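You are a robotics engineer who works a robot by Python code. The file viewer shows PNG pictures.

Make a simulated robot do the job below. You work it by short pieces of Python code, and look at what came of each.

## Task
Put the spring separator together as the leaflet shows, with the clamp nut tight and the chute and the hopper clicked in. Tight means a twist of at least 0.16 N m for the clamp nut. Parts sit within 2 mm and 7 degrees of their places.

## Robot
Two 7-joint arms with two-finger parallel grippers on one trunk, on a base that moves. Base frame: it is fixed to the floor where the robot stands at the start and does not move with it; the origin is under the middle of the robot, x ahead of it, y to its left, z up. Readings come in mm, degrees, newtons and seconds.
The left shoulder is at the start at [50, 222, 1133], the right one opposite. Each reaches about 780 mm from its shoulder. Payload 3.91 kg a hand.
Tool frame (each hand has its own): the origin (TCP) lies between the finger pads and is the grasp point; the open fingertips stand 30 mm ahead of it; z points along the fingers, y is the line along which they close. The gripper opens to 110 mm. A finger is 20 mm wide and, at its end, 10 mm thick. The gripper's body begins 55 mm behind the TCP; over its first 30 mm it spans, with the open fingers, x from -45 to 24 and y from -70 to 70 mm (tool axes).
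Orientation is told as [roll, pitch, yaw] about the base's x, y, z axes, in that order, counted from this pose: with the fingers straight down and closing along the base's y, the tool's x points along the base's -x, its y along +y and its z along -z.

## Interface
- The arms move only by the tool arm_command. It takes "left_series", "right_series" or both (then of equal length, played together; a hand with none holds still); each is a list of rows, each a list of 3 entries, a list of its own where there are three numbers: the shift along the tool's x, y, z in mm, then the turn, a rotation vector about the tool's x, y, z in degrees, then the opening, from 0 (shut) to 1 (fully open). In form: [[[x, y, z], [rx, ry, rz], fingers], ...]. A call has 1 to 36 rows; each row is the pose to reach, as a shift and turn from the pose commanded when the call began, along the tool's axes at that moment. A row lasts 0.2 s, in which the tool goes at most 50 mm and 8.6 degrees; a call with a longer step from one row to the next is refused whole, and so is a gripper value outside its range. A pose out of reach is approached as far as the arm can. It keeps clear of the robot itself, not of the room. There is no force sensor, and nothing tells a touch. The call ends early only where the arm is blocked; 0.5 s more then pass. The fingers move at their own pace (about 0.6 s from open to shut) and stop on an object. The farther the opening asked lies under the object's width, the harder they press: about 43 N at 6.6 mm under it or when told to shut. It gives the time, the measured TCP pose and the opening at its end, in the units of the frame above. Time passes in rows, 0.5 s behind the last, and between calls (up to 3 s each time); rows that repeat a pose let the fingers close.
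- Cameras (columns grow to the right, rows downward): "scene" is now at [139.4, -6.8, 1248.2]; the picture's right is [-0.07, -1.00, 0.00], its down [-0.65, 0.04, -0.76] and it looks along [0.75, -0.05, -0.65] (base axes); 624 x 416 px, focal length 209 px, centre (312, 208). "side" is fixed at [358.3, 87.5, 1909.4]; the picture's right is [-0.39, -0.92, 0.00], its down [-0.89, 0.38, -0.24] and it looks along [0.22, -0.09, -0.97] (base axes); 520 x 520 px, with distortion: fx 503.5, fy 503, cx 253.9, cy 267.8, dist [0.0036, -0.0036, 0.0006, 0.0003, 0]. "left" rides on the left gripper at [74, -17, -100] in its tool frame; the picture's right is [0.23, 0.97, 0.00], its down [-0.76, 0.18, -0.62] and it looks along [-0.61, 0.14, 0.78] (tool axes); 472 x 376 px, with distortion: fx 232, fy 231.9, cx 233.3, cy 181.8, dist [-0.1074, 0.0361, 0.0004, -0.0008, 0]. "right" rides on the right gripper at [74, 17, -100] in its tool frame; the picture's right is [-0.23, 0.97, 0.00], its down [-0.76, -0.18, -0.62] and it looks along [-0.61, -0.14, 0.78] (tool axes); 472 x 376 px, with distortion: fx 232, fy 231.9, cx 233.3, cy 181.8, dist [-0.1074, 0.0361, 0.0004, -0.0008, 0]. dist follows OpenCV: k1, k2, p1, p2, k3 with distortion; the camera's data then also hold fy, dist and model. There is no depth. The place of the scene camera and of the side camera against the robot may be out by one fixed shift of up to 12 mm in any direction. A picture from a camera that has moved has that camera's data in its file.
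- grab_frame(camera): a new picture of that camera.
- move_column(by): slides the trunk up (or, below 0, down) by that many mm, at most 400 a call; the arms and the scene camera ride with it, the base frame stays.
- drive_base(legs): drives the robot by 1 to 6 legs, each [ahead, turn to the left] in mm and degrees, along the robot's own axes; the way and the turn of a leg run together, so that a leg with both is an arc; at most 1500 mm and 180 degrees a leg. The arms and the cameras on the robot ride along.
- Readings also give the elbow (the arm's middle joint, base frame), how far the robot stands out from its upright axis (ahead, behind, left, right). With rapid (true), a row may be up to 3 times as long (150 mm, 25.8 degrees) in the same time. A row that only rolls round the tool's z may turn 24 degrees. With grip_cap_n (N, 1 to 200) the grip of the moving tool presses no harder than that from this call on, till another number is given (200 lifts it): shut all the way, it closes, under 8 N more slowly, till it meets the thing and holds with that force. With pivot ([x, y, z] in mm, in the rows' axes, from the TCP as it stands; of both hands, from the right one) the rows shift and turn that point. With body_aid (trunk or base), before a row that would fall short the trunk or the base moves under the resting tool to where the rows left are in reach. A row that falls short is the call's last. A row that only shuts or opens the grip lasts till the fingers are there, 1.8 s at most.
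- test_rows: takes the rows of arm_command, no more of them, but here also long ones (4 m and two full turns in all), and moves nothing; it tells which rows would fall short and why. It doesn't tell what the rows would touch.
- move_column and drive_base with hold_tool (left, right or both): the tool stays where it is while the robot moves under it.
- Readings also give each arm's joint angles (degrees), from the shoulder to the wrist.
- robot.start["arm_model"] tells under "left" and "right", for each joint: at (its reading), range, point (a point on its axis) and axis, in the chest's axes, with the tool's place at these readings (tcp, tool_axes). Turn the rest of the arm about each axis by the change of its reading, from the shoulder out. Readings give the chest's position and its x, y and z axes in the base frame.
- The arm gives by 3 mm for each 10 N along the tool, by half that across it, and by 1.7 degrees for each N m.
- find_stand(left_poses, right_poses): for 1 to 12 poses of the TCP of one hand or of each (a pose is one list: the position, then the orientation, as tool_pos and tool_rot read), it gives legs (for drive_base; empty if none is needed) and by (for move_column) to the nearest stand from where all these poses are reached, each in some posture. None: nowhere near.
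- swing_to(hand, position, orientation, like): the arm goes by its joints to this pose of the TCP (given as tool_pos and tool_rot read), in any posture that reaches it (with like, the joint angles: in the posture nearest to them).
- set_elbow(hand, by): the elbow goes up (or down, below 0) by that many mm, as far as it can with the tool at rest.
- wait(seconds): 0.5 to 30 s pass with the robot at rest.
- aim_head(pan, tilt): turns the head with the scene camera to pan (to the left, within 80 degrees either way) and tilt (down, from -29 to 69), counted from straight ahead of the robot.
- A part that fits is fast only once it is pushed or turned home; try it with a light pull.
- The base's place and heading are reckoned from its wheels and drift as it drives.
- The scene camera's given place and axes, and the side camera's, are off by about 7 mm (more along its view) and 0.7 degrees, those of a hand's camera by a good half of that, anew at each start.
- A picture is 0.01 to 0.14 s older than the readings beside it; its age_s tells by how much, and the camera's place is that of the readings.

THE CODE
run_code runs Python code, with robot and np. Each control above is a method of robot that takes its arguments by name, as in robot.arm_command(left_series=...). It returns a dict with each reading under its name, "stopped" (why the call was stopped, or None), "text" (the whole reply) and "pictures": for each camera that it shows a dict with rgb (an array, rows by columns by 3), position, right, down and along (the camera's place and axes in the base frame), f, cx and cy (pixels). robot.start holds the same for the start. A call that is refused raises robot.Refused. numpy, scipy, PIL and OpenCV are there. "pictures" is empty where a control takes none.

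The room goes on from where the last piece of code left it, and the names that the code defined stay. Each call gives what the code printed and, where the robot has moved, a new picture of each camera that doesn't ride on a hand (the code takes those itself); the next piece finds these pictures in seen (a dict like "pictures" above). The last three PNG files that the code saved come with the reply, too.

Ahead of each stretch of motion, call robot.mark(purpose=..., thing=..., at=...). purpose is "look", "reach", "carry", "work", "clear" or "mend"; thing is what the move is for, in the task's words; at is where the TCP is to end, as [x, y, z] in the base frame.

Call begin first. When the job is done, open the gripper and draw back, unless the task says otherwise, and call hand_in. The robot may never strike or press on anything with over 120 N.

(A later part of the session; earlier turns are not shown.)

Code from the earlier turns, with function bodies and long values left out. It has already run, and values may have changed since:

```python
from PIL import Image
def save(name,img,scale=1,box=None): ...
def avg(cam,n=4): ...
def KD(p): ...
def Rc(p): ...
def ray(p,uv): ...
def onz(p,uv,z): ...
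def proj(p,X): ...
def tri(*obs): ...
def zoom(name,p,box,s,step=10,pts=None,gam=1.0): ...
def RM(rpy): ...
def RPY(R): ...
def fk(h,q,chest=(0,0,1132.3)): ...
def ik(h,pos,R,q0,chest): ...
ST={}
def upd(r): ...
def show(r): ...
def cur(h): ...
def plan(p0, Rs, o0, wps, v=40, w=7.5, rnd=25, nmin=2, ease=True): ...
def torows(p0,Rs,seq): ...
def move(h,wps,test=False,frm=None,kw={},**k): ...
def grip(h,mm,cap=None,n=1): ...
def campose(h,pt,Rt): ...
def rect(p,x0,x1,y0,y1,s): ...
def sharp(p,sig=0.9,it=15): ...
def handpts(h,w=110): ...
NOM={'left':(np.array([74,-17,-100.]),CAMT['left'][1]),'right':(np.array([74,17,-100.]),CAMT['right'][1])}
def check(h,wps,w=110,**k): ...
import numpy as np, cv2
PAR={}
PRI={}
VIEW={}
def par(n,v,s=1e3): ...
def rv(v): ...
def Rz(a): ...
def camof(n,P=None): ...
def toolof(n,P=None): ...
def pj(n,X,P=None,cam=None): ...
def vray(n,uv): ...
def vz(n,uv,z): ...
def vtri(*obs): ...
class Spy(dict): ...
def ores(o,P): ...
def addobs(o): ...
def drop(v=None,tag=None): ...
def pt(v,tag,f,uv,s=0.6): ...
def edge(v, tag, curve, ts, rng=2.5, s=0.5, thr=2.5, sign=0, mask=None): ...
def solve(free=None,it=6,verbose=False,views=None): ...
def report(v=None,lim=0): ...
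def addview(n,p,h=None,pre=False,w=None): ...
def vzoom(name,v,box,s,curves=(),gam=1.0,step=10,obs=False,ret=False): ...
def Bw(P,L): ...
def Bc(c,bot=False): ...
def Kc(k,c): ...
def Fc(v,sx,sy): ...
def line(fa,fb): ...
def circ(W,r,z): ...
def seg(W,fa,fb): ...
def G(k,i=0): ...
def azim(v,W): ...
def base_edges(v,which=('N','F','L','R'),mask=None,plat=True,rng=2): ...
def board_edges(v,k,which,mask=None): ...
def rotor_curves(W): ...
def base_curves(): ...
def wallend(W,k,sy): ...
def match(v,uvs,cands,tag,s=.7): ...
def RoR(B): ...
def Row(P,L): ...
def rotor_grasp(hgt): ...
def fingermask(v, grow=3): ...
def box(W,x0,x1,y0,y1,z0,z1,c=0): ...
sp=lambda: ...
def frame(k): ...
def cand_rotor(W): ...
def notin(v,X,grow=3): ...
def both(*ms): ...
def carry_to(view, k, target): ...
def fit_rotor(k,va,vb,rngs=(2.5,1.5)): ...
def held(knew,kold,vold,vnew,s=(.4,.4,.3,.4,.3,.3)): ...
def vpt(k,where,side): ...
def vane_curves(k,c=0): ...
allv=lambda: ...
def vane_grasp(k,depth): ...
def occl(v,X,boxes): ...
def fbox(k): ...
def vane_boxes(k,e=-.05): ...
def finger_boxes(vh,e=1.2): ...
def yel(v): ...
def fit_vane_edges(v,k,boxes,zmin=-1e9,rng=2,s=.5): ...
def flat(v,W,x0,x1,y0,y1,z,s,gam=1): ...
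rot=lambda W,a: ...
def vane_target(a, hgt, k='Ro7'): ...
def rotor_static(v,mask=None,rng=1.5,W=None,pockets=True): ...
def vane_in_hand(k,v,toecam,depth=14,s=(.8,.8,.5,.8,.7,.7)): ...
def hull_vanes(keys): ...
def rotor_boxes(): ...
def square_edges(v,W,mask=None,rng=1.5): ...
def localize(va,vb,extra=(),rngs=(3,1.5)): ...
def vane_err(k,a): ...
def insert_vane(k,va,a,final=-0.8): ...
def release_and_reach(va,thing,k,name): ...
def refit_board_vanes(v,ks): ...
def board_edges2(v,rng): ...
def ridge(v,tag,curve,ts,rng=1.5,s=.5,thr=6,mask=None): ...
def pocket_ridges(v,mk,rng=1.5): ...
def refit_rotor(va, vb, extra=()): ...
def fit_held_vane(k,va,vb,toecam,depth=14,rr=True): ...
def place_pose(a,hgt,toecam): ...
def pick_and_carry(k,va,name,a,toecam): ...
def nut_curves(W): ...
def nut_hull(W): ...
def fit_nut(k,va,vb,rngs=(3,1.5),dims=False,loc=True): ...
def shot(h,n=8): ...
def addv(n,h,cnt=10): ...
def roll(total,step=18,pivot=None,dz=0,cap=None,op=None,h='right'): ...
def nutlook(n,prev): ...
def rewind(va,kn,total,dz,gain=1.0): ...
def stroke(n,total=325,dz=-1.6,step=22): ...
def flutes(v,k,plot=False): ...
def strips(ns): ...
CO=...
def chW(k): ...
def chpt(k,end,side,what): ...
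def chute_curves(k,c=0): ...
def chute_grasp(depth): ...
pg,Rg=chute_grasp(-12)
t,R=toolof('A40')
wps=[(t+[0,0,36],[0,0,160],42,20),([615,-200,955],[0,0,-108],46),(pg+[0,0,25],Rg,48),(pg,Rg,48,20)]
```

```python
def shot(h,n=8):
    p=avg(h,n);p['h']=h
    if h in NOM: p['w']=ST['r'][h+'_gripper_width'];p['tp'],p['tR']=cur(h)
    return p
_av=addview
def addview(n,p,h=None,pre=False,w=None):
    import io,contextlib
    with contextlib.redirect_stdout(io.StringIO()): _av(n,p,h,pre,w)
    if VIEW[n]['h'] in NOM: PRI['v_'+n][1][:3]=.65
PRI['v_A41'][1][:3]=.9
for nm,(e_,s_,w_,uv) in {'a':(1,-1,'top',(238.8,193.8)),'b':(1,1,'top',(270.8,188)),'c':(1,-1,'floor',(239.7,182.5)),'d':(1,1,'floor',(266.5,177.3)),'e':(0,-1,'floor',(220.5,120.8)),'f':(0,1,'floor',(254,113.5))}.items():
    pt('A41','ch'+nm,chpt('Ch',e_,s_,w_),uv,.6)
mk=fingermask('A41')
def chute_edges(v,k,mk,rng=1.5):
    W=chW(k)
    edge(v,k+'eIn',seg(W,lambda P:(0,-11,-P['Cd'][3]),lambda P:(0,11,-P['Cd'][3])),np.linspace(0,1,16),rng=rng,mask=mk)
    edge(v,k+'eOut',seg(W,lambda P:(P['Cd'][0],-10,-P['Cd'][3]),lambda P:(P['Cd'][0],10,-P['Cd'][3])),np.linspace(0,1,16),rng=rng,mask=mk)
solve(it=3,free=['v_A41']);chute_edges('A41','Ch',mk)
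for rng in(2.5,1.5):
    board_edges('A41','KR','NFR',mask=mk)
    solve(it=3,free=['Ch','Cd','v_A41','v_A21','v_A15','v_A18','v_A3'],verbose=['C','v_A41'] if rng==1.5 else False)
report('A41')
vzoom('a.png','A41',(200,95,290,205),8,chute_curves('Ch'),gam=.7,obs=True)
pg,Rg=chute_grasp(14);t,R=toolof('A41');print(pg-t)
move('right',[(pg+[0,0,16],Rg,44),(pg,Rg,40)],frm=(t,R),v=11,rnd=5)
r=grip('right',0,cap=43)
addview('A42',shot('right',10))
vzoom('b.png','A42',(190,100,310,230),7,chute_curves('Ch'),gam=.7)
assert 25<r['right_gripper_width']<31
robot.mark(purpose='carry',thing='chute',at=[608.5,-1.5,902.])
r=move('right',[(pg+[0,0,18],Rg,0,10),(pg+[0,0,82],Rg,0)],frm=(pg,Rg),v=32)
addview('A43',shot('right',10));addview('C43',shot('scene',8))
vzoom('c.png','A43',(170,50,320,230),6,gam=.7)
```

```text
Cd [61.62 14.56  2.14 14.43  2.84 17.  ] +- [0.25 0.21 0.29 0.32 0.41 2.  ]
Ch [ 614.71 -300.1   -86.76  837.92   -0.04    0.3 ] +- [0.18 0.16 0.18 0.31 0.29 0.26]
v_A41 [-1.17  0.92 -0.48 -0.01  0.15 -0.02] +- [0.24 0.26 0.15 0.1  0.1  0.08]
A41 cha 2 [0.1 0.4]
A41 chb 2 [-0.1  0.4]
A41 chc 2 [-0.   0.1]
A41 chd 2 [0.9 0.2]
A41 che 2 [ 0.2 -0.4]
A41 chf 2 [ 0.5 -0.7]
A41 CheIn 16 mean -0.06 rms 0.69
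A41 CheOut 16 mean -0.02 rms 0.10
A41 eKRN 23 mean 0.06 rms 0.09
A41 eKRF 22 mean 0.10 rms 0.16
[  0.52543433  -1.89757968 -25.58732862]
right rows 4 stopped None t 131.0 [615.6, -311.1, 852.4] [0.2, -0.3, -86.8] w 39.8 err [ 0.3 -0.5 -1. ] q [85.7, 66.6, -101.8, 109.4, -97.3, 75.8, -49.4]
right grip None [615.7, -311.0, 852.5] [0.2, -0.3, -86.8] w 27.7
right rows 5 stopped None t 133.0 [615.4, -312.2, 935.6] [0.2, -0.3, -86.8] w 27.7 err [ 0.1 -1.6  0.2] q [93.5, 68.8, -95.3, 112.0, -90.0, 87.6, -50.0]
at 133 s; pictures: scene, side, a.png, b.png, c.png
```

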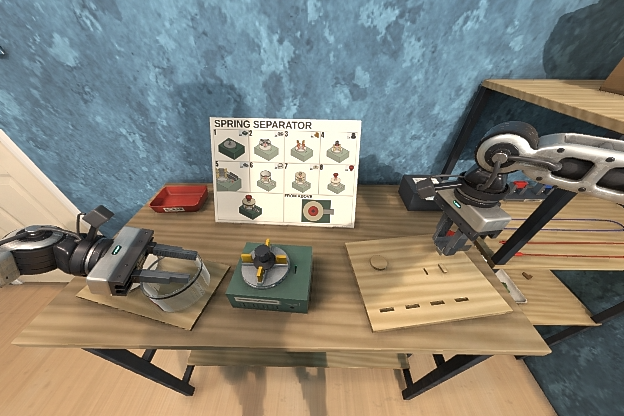

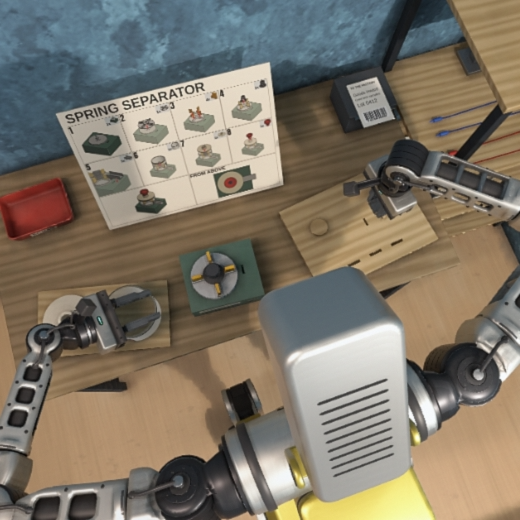

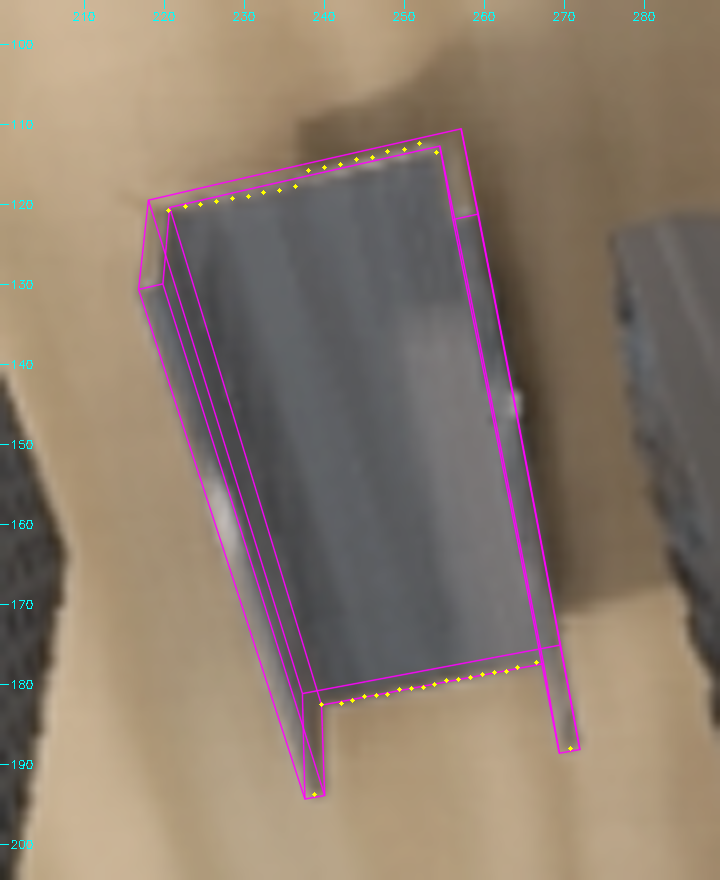

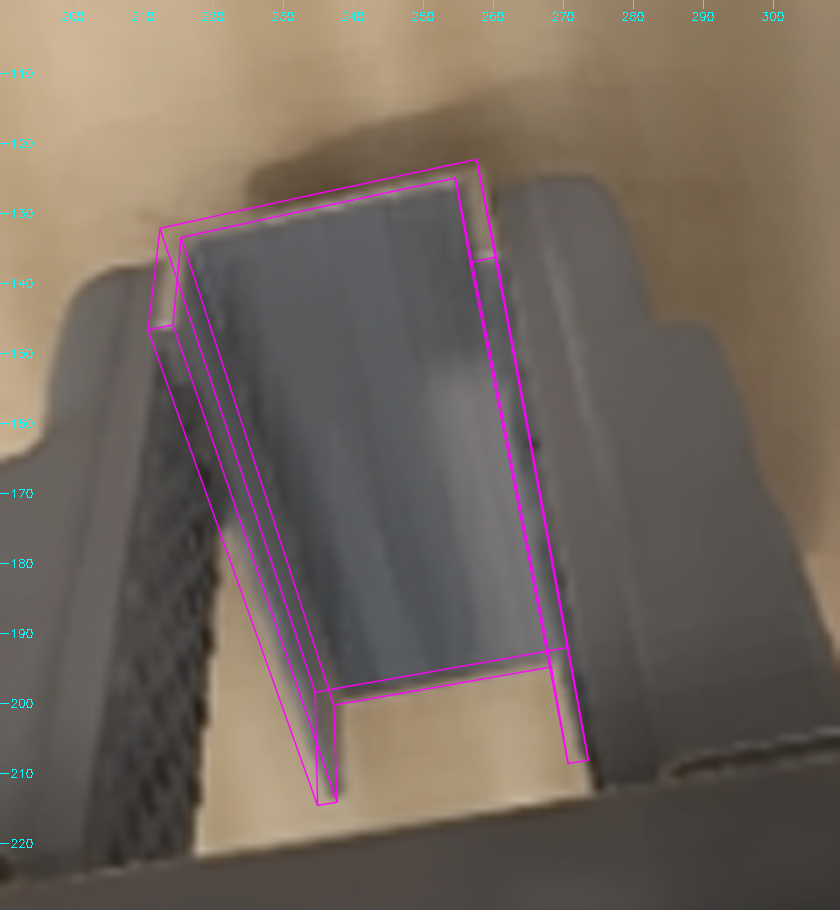

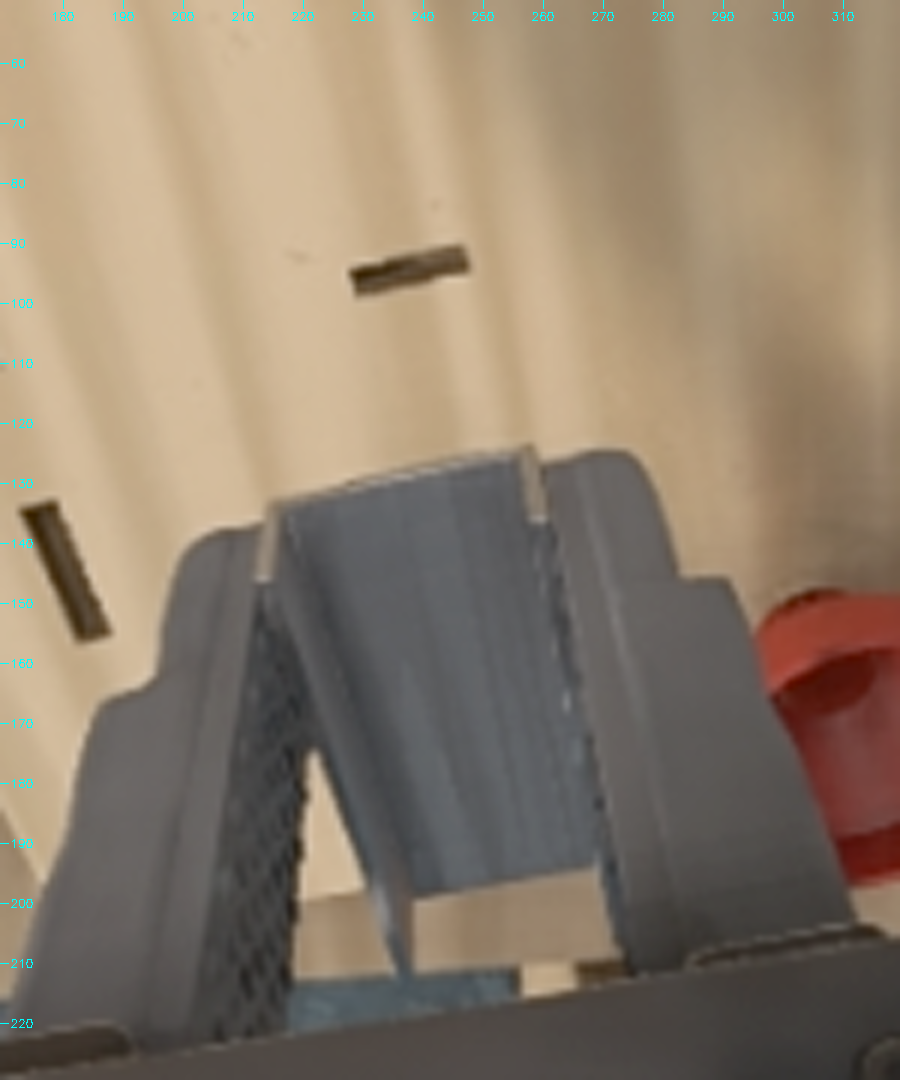

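```python
held('Ch43','Ch','A42','A43')
def chute_hull(k): return [np.vstack([c[0] for c in chute_curves(k)])]
for rng in(2.5,1.5):
    mk=both(fingermask('A43'),notin('A43',chute_hull('Ch43')+[np.array([[682+x,-392+y,z] for x in(-32,32) for y in(-32,32) for z in(811,860)])]))
    board_edges('A43','KR','NFRL',mask=mk);solve(it=3,free=['v_A43'],verbose=rng==1.5)
report('A43')
WC=frame('Ch');zb=PAR['KR'][3]-PAR['Ch'][3]
ims=[flat(v,WC,-40,25,-40,40,zb,8) for v in('A43','A41','A15')]
Image.fromarray(np.hstack(ims)).save('a.png')
Image.fromarray(flat('A43',WC,0,20,-15,15,zb,25)).save('b.png')
vzoom('c.png','C43',(410,215,480,290),13,gam=.8)
g=lambda v:cv2.cvtColor(flat(v,WC,-75,-12,-75,60,zb,2),cv2.COLOR_RGB2GRAY).astype(np.float32)[24:,30:]
from scipy.ndimage import gaussian_filter as gf
a=g('A43');a=gf(a,1)-gf(a,6)
for v in('A41','A15'):
    b=g(v);b=gf(b,1)-gf(b,6)
    try: print(v,cv2.findTransformECC(a,b,np.eye(2,3,dtype=np.float32),cv2.MOTION_TRANSLATION))
    except Exception as e: print(v,'fail')
```

```text
v_A43 [-0.94 -0.06 -0.91 -0.    0.05 -0.  ] +- [0.27 0.65 0.22 0.09 0.08 0.08]
A43 eKRN 26 mean -0.03 rms 0.07
A43 eKRF 18 mean 0.09 rms 0.18
A41 (0.8976177144061018, array([[ 1.        ,  0.        , -0.48447597],
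       [ 0.        ,  1.        , -0.40889612]], dtype=float32))
A15 (0.662220908727627, array([[ 1.        ,  0.        , -0.8709023 ],
       [ 0.        ,  1.        , -0.62936276]], dtype=float32))
at 133 s; pictures: a.png, b.png, c.png
```

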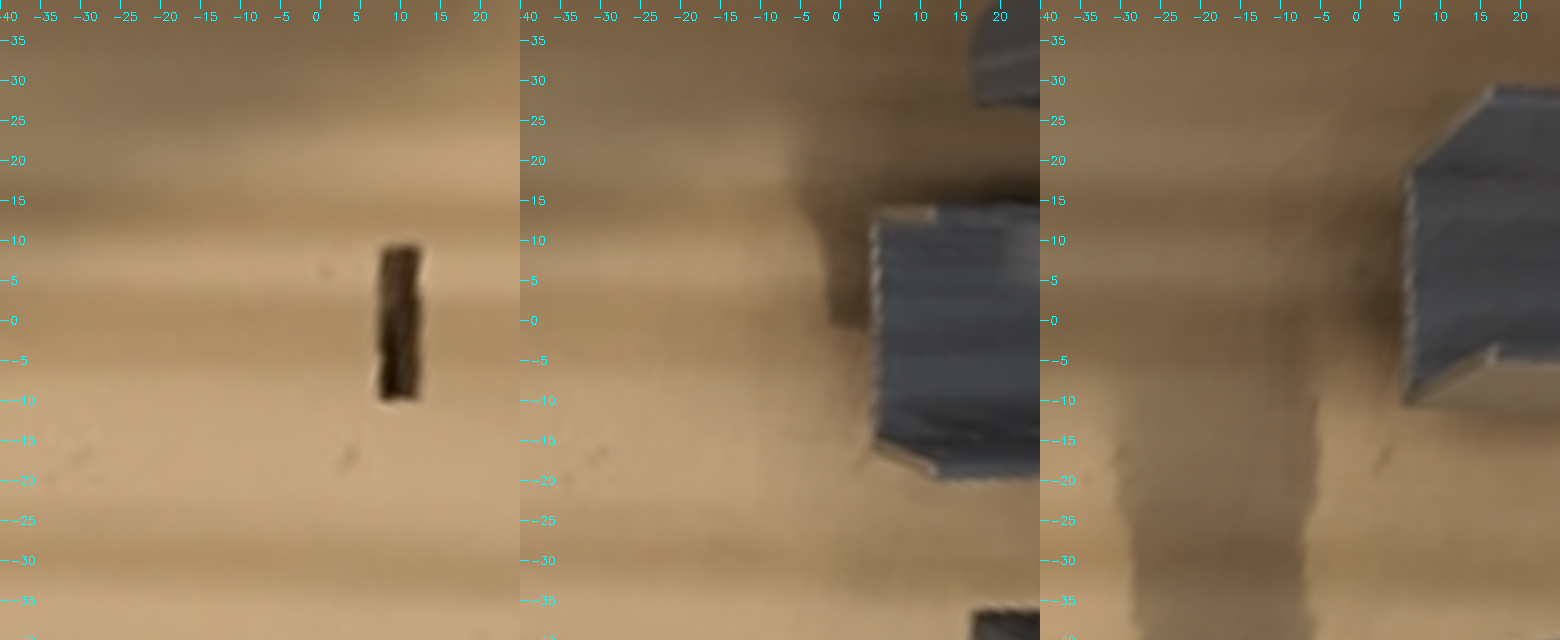

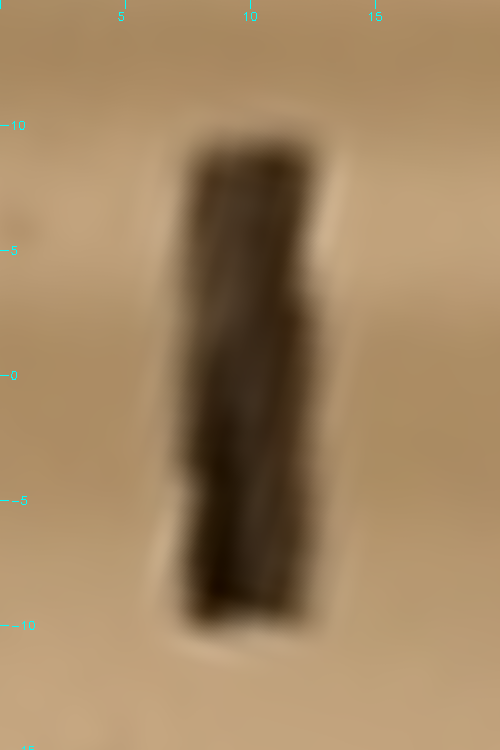

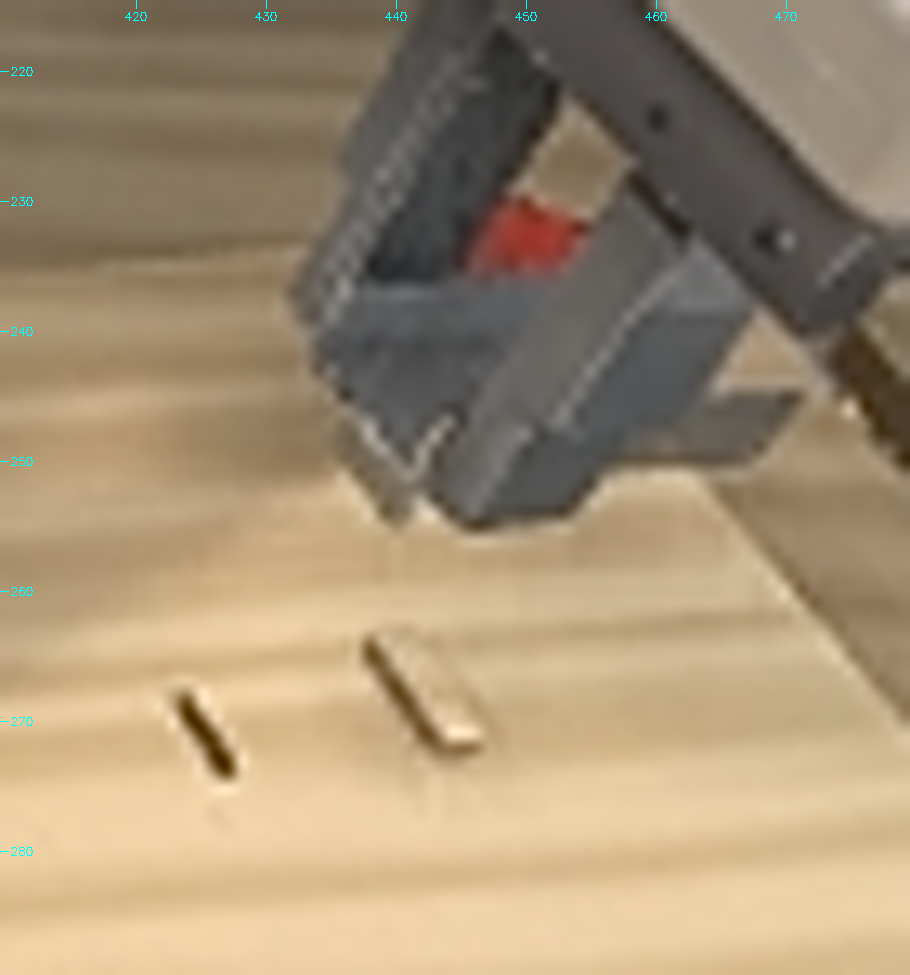

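```python
TABX=9.6;TABZ=-34.7
def tab_curves(k): return box(frame(k),TABX-2,TABX+2,-9,9,TABZ,-17,1)
def chute_target(hgt):
    Bp=PAR['B'];o=Bw(PAR,[0,-(62.9-TABX),0])[0];return [o[0],o[1],Bp[2]-90,Bp[3]-TABZ+hgt]
def fit_chute(k,va,rngs=(2,1.3)):
    W=chW(k);d=PAR['Cd']
    for rng in rngs:
        edge(va,k+'eOut',seg(W,(d[0],-10,-d[3]),(d[0],10,-d[3])),np.linspace(0,1,16),rng=rng)
        ridge(va,k+'eIn',seg(W,(0,-11,-d[3]-.3),(0,11,-d[3]-.3)),np.linspace(0,1,16),rng=rng,thr=3)
        edge(va,k+'eTip',seg(W,(d[0],-d[1]+d[2],-d[3]+2),(d[0],-d[1]+d[2],-2)),np.linspace(0,1,8),rng=rng)
        solve(it=3,free=[k])
pg,Rg=carry_to('A43','Ch43',chute_target(5.5));t,R=toolof('A43');print(pg,RPY(Rg),R.T@(fbox('Ch43')[0]-t))
r=move('right',[(pg+[0,-12,19],Rg,0),(pg,Rg,0,12)],frm=(t,R),v=42,rnd=18)
addview('A44',shot('right',10));addview('B44',shot('left',10));addview('C44',shot('scene',10))
held('Ch44','Ch43','A43','A44')
slot=lambda:[(Bw(PAR,[[a*9.6,-62.9+b*2.5,0] for a,b in[(1,1),(1,-1),(-1,-1),(-1,1),(1,1)]]),3)]
vzoom('a.png','A44',(150,0,330,230),5,chute_curves('Ch44')+tab_curves('Ch44')+slot()+base_curves(),gam=.7)
vzoom('b.png','B44',(210,0,300,60),12,chute_curves('Ch44')+tab_curves('Ch44')+slot(),gam=.7)
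Image.fromarray(np.hstack([vzoom('','C44',(275,240,335,290),14,chute_curves('Ch44')+tab_curves('Ch44')+slot(),ret=True),vzoom('','C43',(425,222,475,272),14,chute_curves('Ch43')+tab_curves('Ch43'),ret=True)])).save('c.png')
```

```text
[607.95370502  -2.01171072 914.48436509] [  0.39431325  -0.25863388 -98.4054442 ] [11.27920666  0.46355121 14.01819859]
right rows 11 stopped None t 135.5 [606.3, -0.3, 916.6] [0.6, -0.1, -98.0] w 27.7 err [-1.7  1.7  2.1] q [91.1, 15.4, -95.5, 99.7, -90.4, 84.8, 2.3]
at 136 s; pictures: scene, side, a.png, b.png, c.png
```

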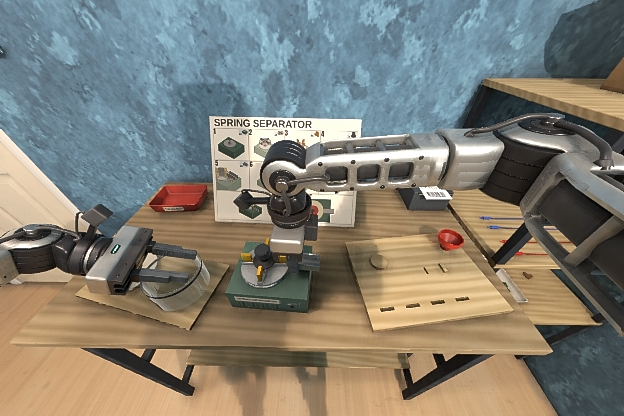

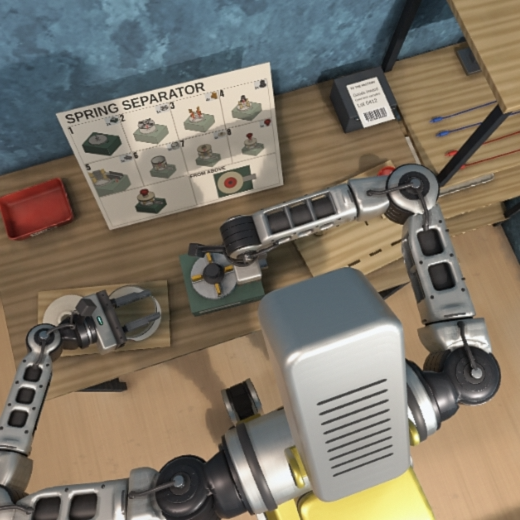

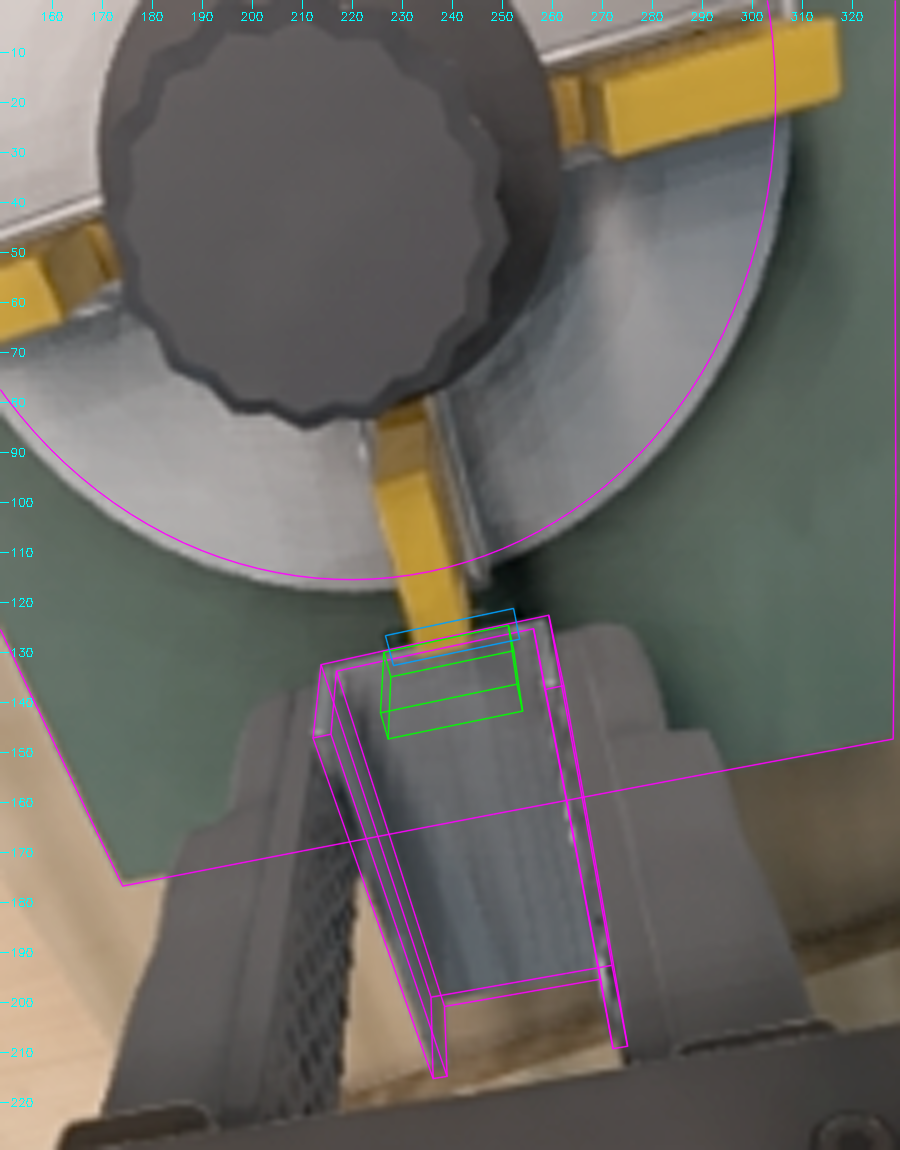

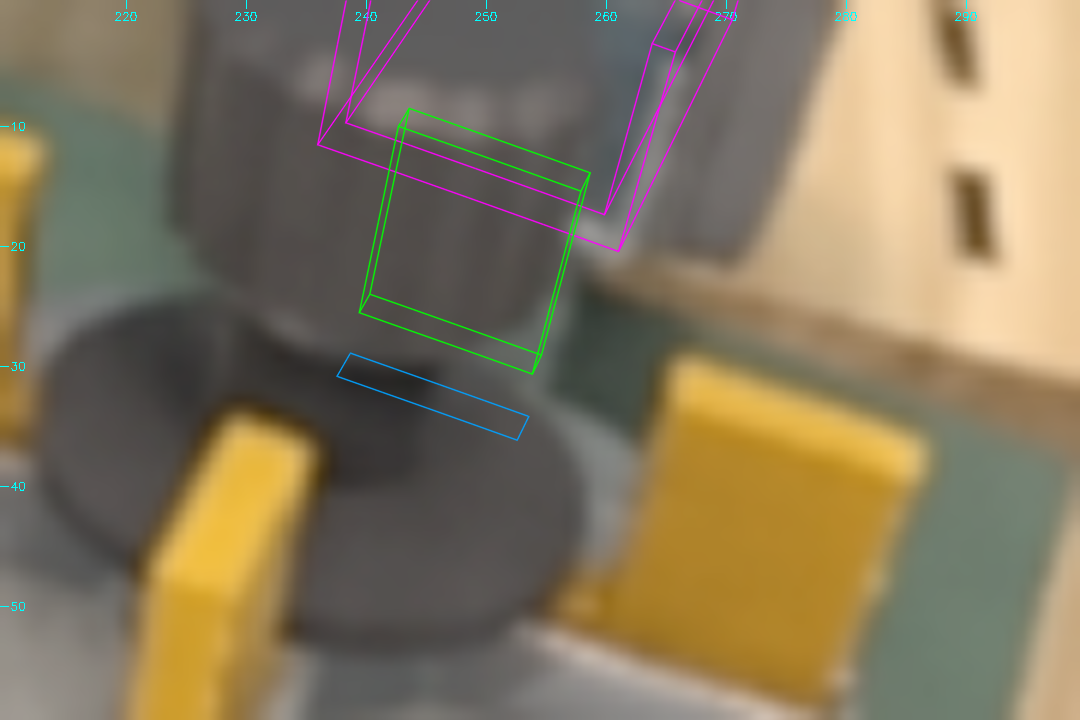

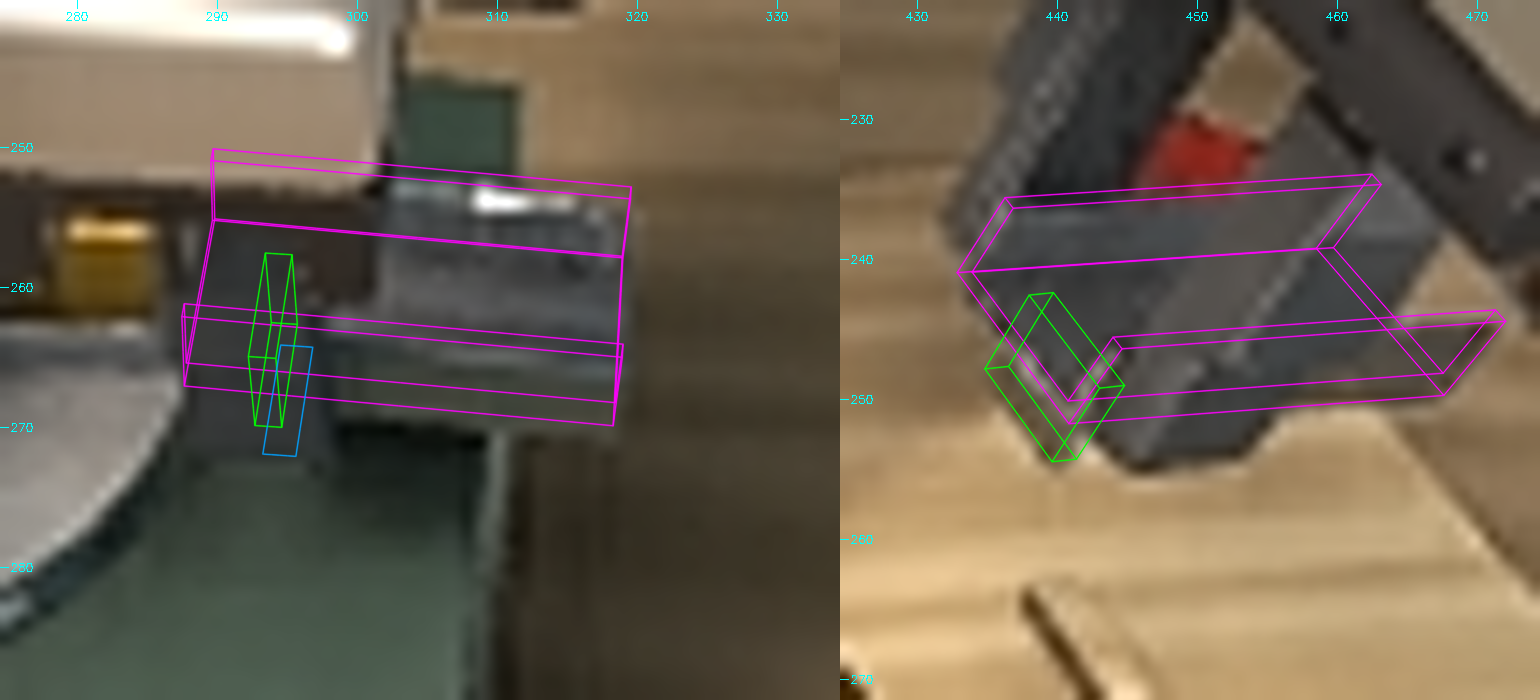

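```python
def nut_final_hull(): return nut_hull(frame('N40'))
localize('A44','B44',chute_hull('Ch44')+nut_final_hull());print(PAR['v_A44'],PAR['v_B44'])
held('Ch44','Ch','A42','A44',s=(.3,.3,.4,.25,.5,.5))
Image.fromarray(np.hstack([vzoom('','A44',(205,115,280,220),10,chute_curves('Ch44'),gam=.6,ret=True),vzoom('','A43',(205,115,280,220),10,gam=.6,ret=True)])).save('a.png')
VIEW['B44s']=dict(VIEW['B44']);VIEW['B44s']['rgb']=sharp({'rgb':VIEW['B44']['rgb']},.9,15)['rgb'];PAR['v_B44s']=PAR['v_B44'];PRI['v_B44s']=PRI['v_B44']
Image.fromarray(np.hstack([vzoom('','B44s',(245,0,280,35),20,chute_curves('Ch44')+tab_curves('Ch44'),gam=.7,ret=True),vzoom('','B44s',(245,0,280,35),20,gam=.7,ret=True)])).save('b.png')
```

```text
[-0.63078169 -0.6165577  -0.95441287 -0.04000614  0.01784349  0.00696846] [ 0.33304527 -0.09337756 -0.15107365  0.06443034  0.02097053  0.01663897]
at 136 s; pictures: a.png, b.png
```

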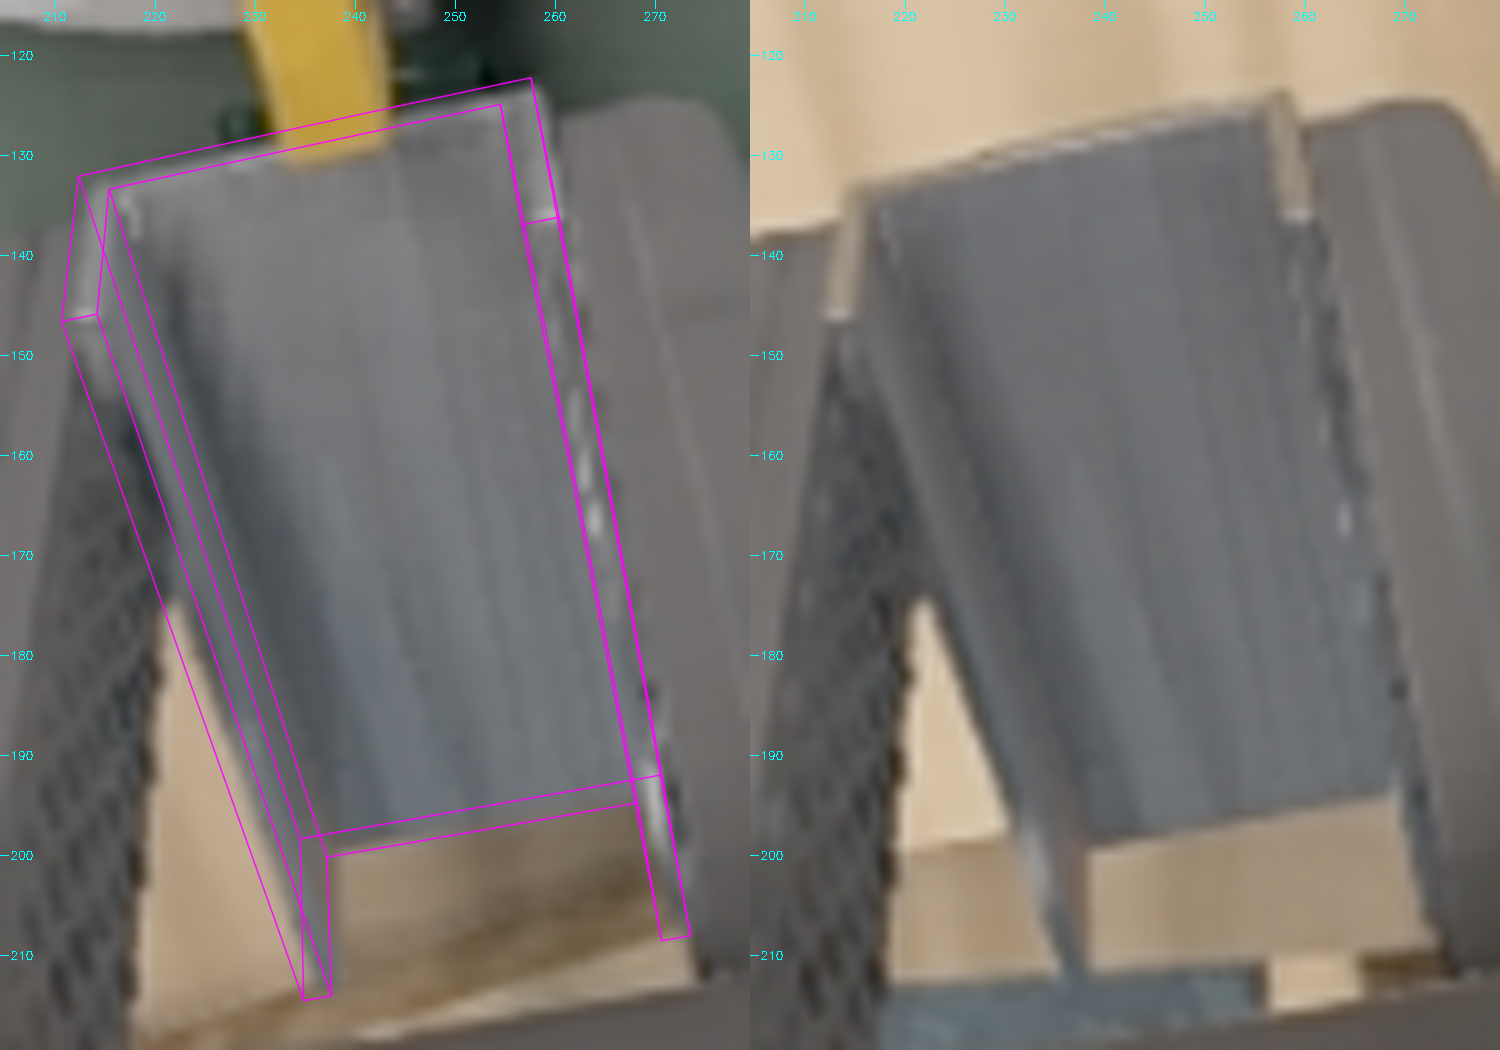

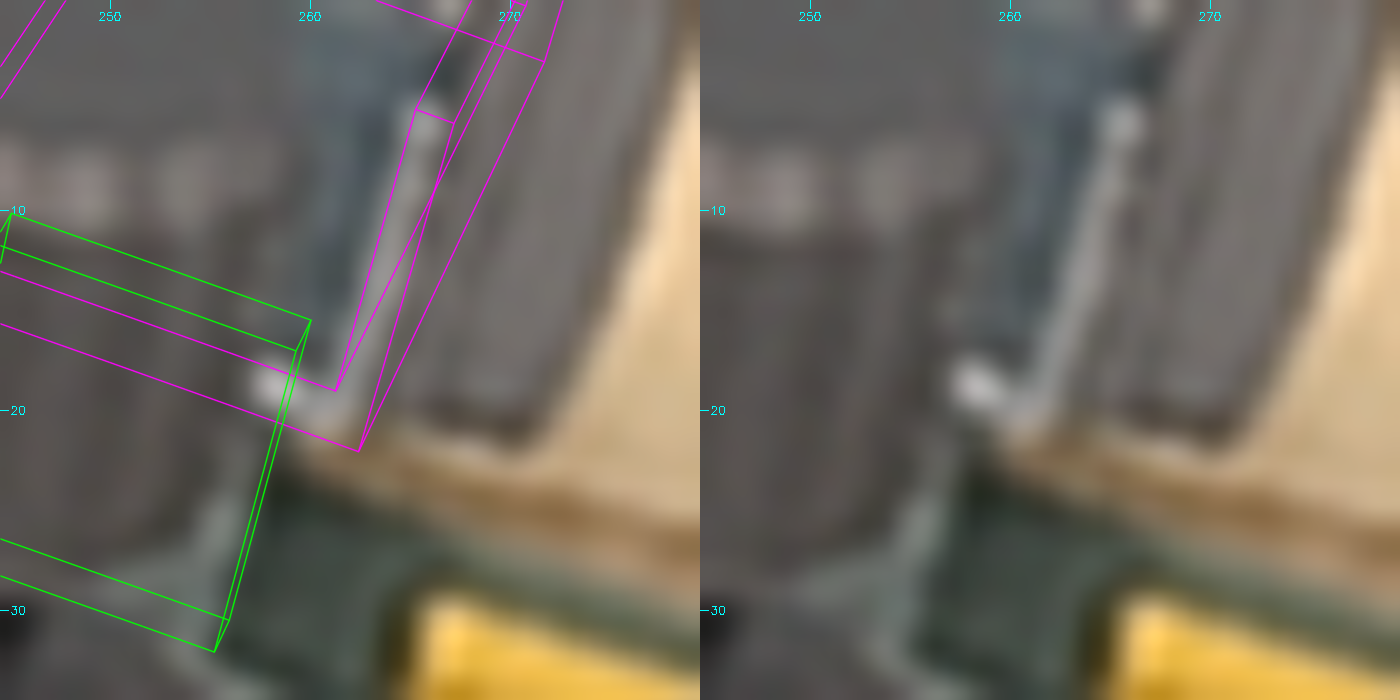

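```python
def chute_pts(k,va,vb=None,uvb=None):
    for nm,(e_,s_,w_,uv) in {'a':(0,-1,'top',(213.2,146.3)),'b':(0,1,'top',(259.3,136.2)),'c':(1,-1,'floor',(238.3,199.7)),'e':(0,-1,'floor',(216.3,134)),'f':(0,1,'floor',(255.7,125.7))}.items():
        pt(va,k+nm,chpt(k,e_,s_,w_),uv,.5)
    if vb: pt(vb,k+'a',chpt(k,0,-1,'top'),uvb,.5)
    solve(it=3,free=[k])
def chute_err(k):
    o=frame(k)(PAR,[TABX,0,TABZ])[0];L=Rz(PAR['B'][2]).T@(o-Bw(PAR,[0,-62.9,0])[0]);print(k,'tab tip - slot (u,v,z)',L.round(2),'yaw',round(PAR[k][2]-PAR['B'][2]+90,2),'tilt',PAR[k][4:].round(2))
chute_pts('Ch44','A44','B44',(265.7,5.7));chute_err('Ch44')
t,R=toolof('A44');print(R.T@(fbox('Ch44')[0]-t))
p1,Rg=carry_to('A44','Ch44',chute_target(3));p2,_=carry_to('A44','Ch44',chute_target(-3))
r=move('right',[(p1,Rg,0,1.8),(p2,Rg,0)],frm=(t,R),v=2.5,rnd=.5)
addview('A45',shot('right',10));addview('B45',shot('left',10))
held('Ch45','Ch44','A44','A45');localize('A45','B45',chute_hull('Ch45')+nut_final_hull());held('Ch45','Ch44','A44','A45');chute_err('Ch45')
Image.fromarray(np.hstack([vzoom('','A45',(205,115,280,220),8,chute_curves('Ch45'),gam=.6,ret=True),vzoom('','B45',(245,0,280,42),20,chute_curves('Ch45')+tab_curves('Ch45'),gam=.6,ret=True)])).save('a.png')
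```

```text
Ch44 tab tip - slot (u,v,z) [-1.42  0.18  4.91] yaw 0.58 tilt [ 0.04 -0.32]
[10.82769016 -0.07108856 15.41678918]
right rows 6 stopped None t 137.1 [608.2, -0.7, 908.0] [0.0, -0.5, -98.9] w 27.7 err [-0.3  0.9  0.6] q [90.3, 15.1, -96.0, 98.5, -90.5, 84.5, 2.3]
Ch45 tab tip - slot (u,v,z) [ 0.   -0.04 -2.23] yaw -0.29 tilt [-0.17  0.32]
at 137 s; pictures: scene, side, a.png
```

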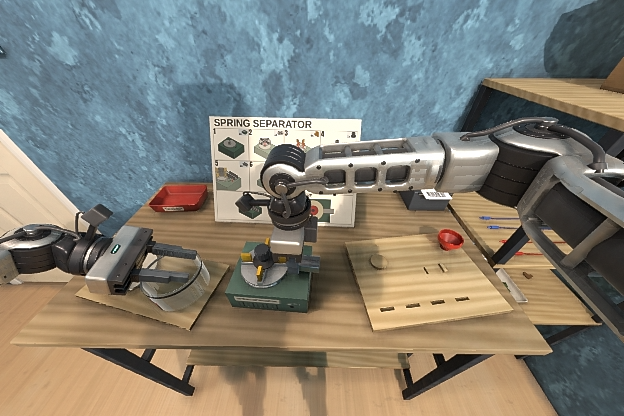

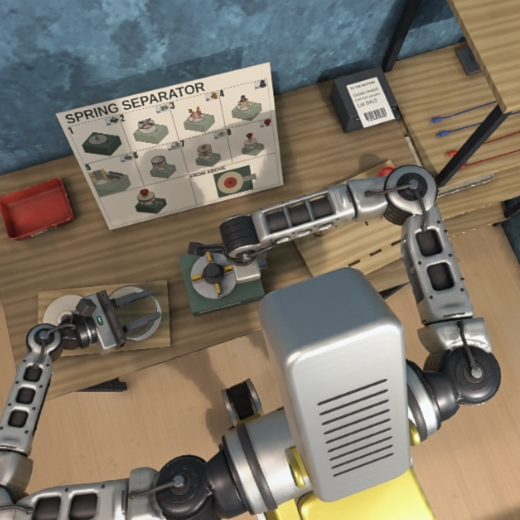

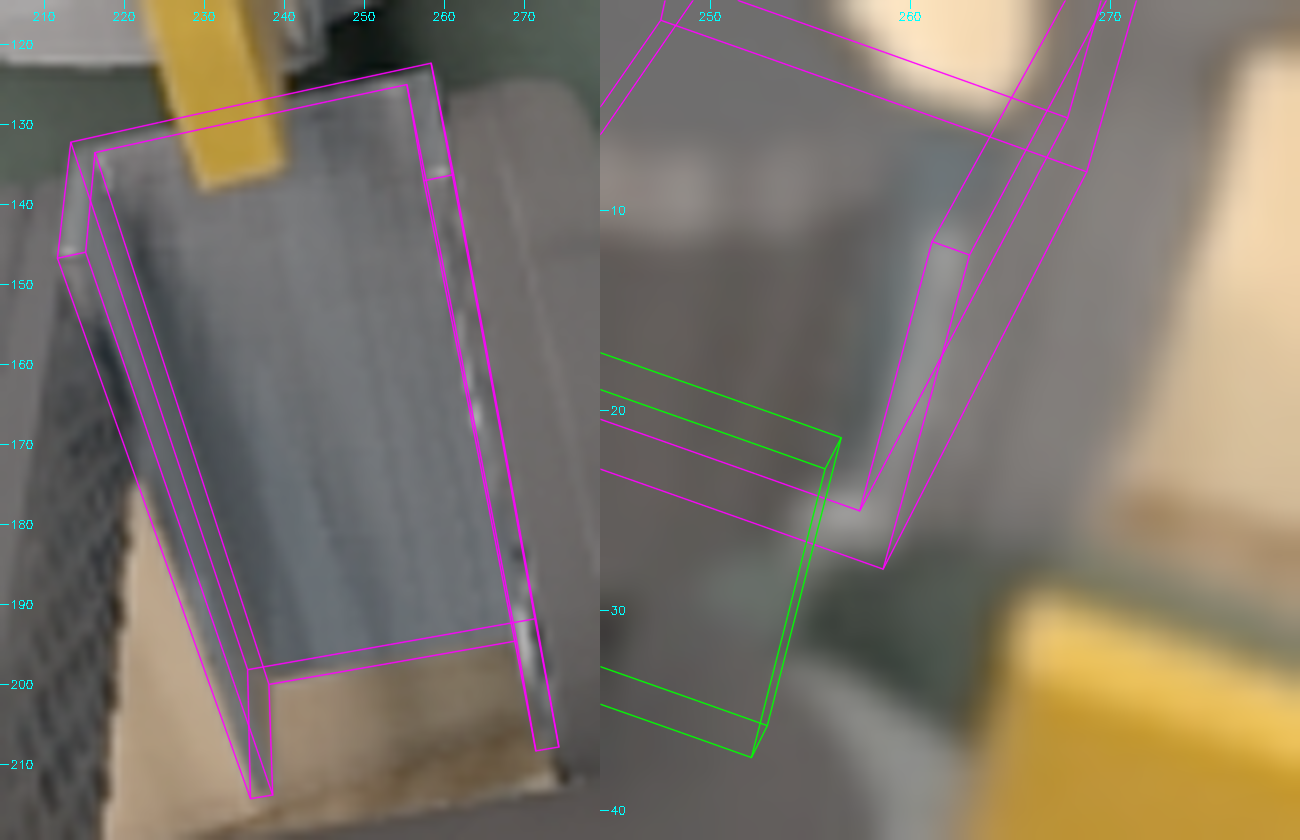

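```python
robot.mark(purpose='work',thing='chute',at=[608.,-1.,901.])
t,R=toolof('A45')
r=move('right',[(t+[0,0,-10],R,0)],frm=(t,R),v=2.5)
def chute_look(n,prev):
    a,b,k='A%d'%n,'B%d'%n,'Ch%d'%n
    addview(a,shot('right',10));addview(b,shot('left',10))
    held(k,'Ch%d'%prev,'A%d'%prev,a);localize(a,b,chute_hull(k)+nut_final_hull());held(k,'Ch%d'%prev,'A%d'%prev,a);chute_err(k);print('tool',toolof(a)[0].round(2))
    Image.fromarray(np.hstack([vzoom('',a,(205,115,280,220),8,chute_curves(k),gam=.6,ret=True),vzoom('',b,(245,0,280,42),20,chute_curves(k)+tab_curves(k),gam=.6,ret=True)])).save('a.png')
print(t);chute_look(46,45)
```

```text
right rows 6 stopped None t 138.4 [607.9, -1.5, 902.8] [0.2, -0.3, -98.9] w 27.7 err [-0.9  0.   4.6] q [89.7, 15.2, -96.4, 98.6, -91.4, 83.8, 2.5]
[608.80898867  -1.52002052 908.15740841]
Ch46 tab tip - slot (u,v,z) [-0.03 -0.07 -8.22] yaw -0.31 tilt [0.01 0.1 ]
tool [608.58  -1.7  902.16]
at 138 s; pictures: scene, side, a.png
```

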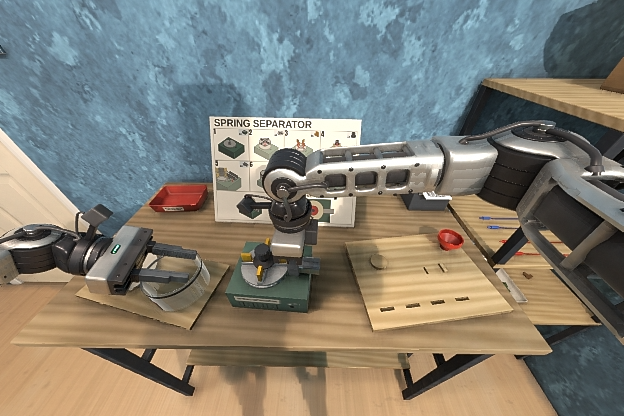

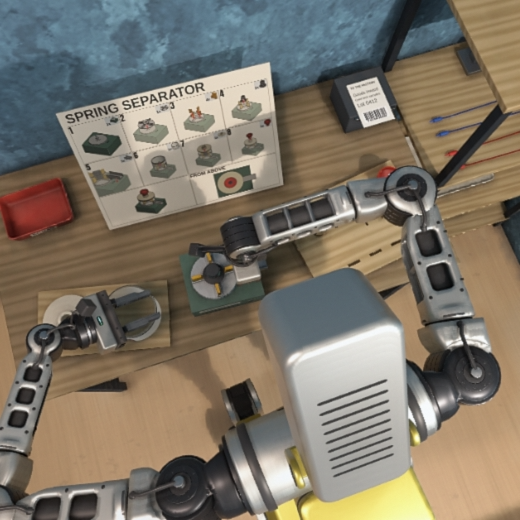

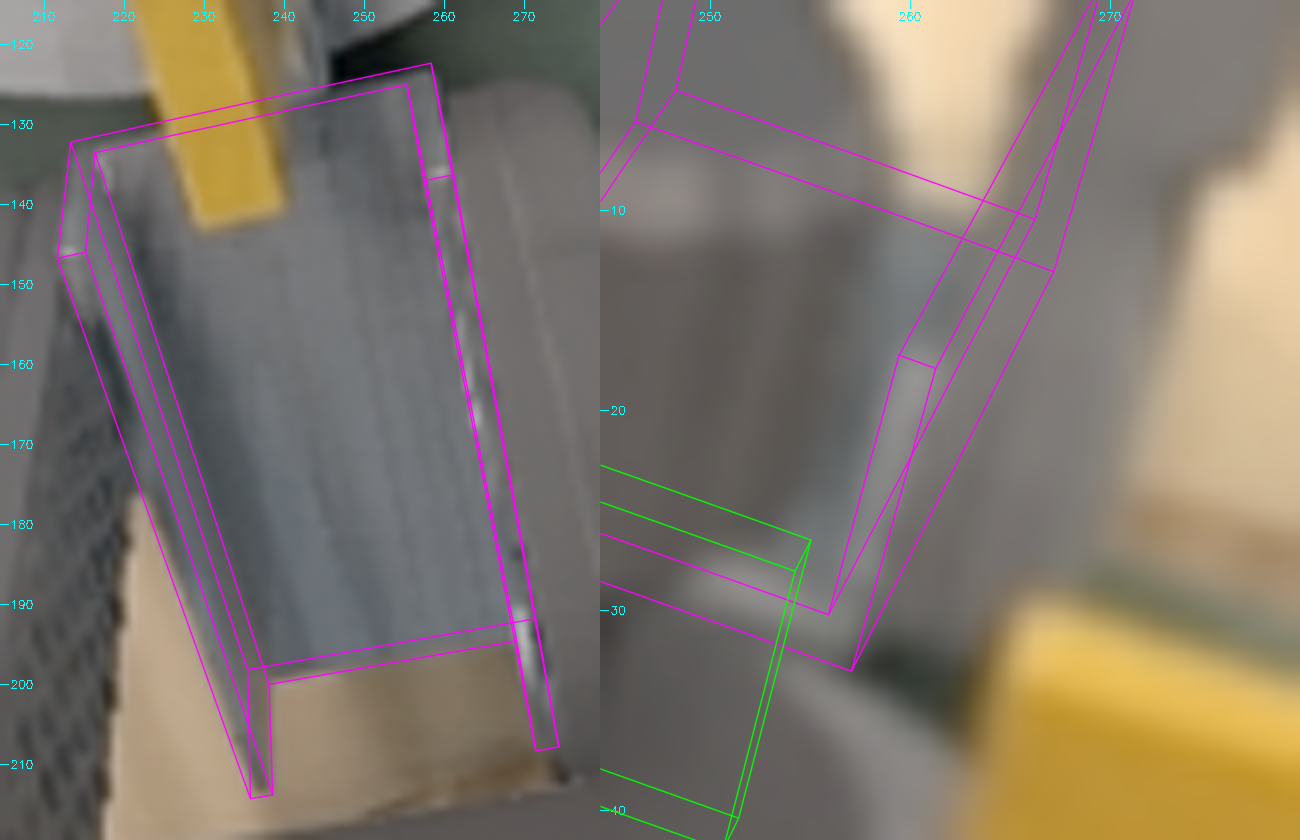

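```python
t,R=toolof('A46')
r=move('right',[(t+[0,0,-4.6],R,0)],frm=(t,R),v=2.5)
chute_look(47,46)
```

```text
right rows 4 stopped None t 139.4 [608.1, -0.8, 897.6] [0.1, -0.2, -98.8] w 27.7 err [-0.5  0.9  0. ] q [89.2, 15.1, -96.7, 98.3, -91.8, 83.5, 2.2]
Ch47 tab tip - slot (u,v,z) [ -0.    -0.04 -13.07] yaw -0.29 tilt [0.06 0.18]
tool [608.69  -1.72 897.32]
at 139 s; pictures: scene, side, a.png
```

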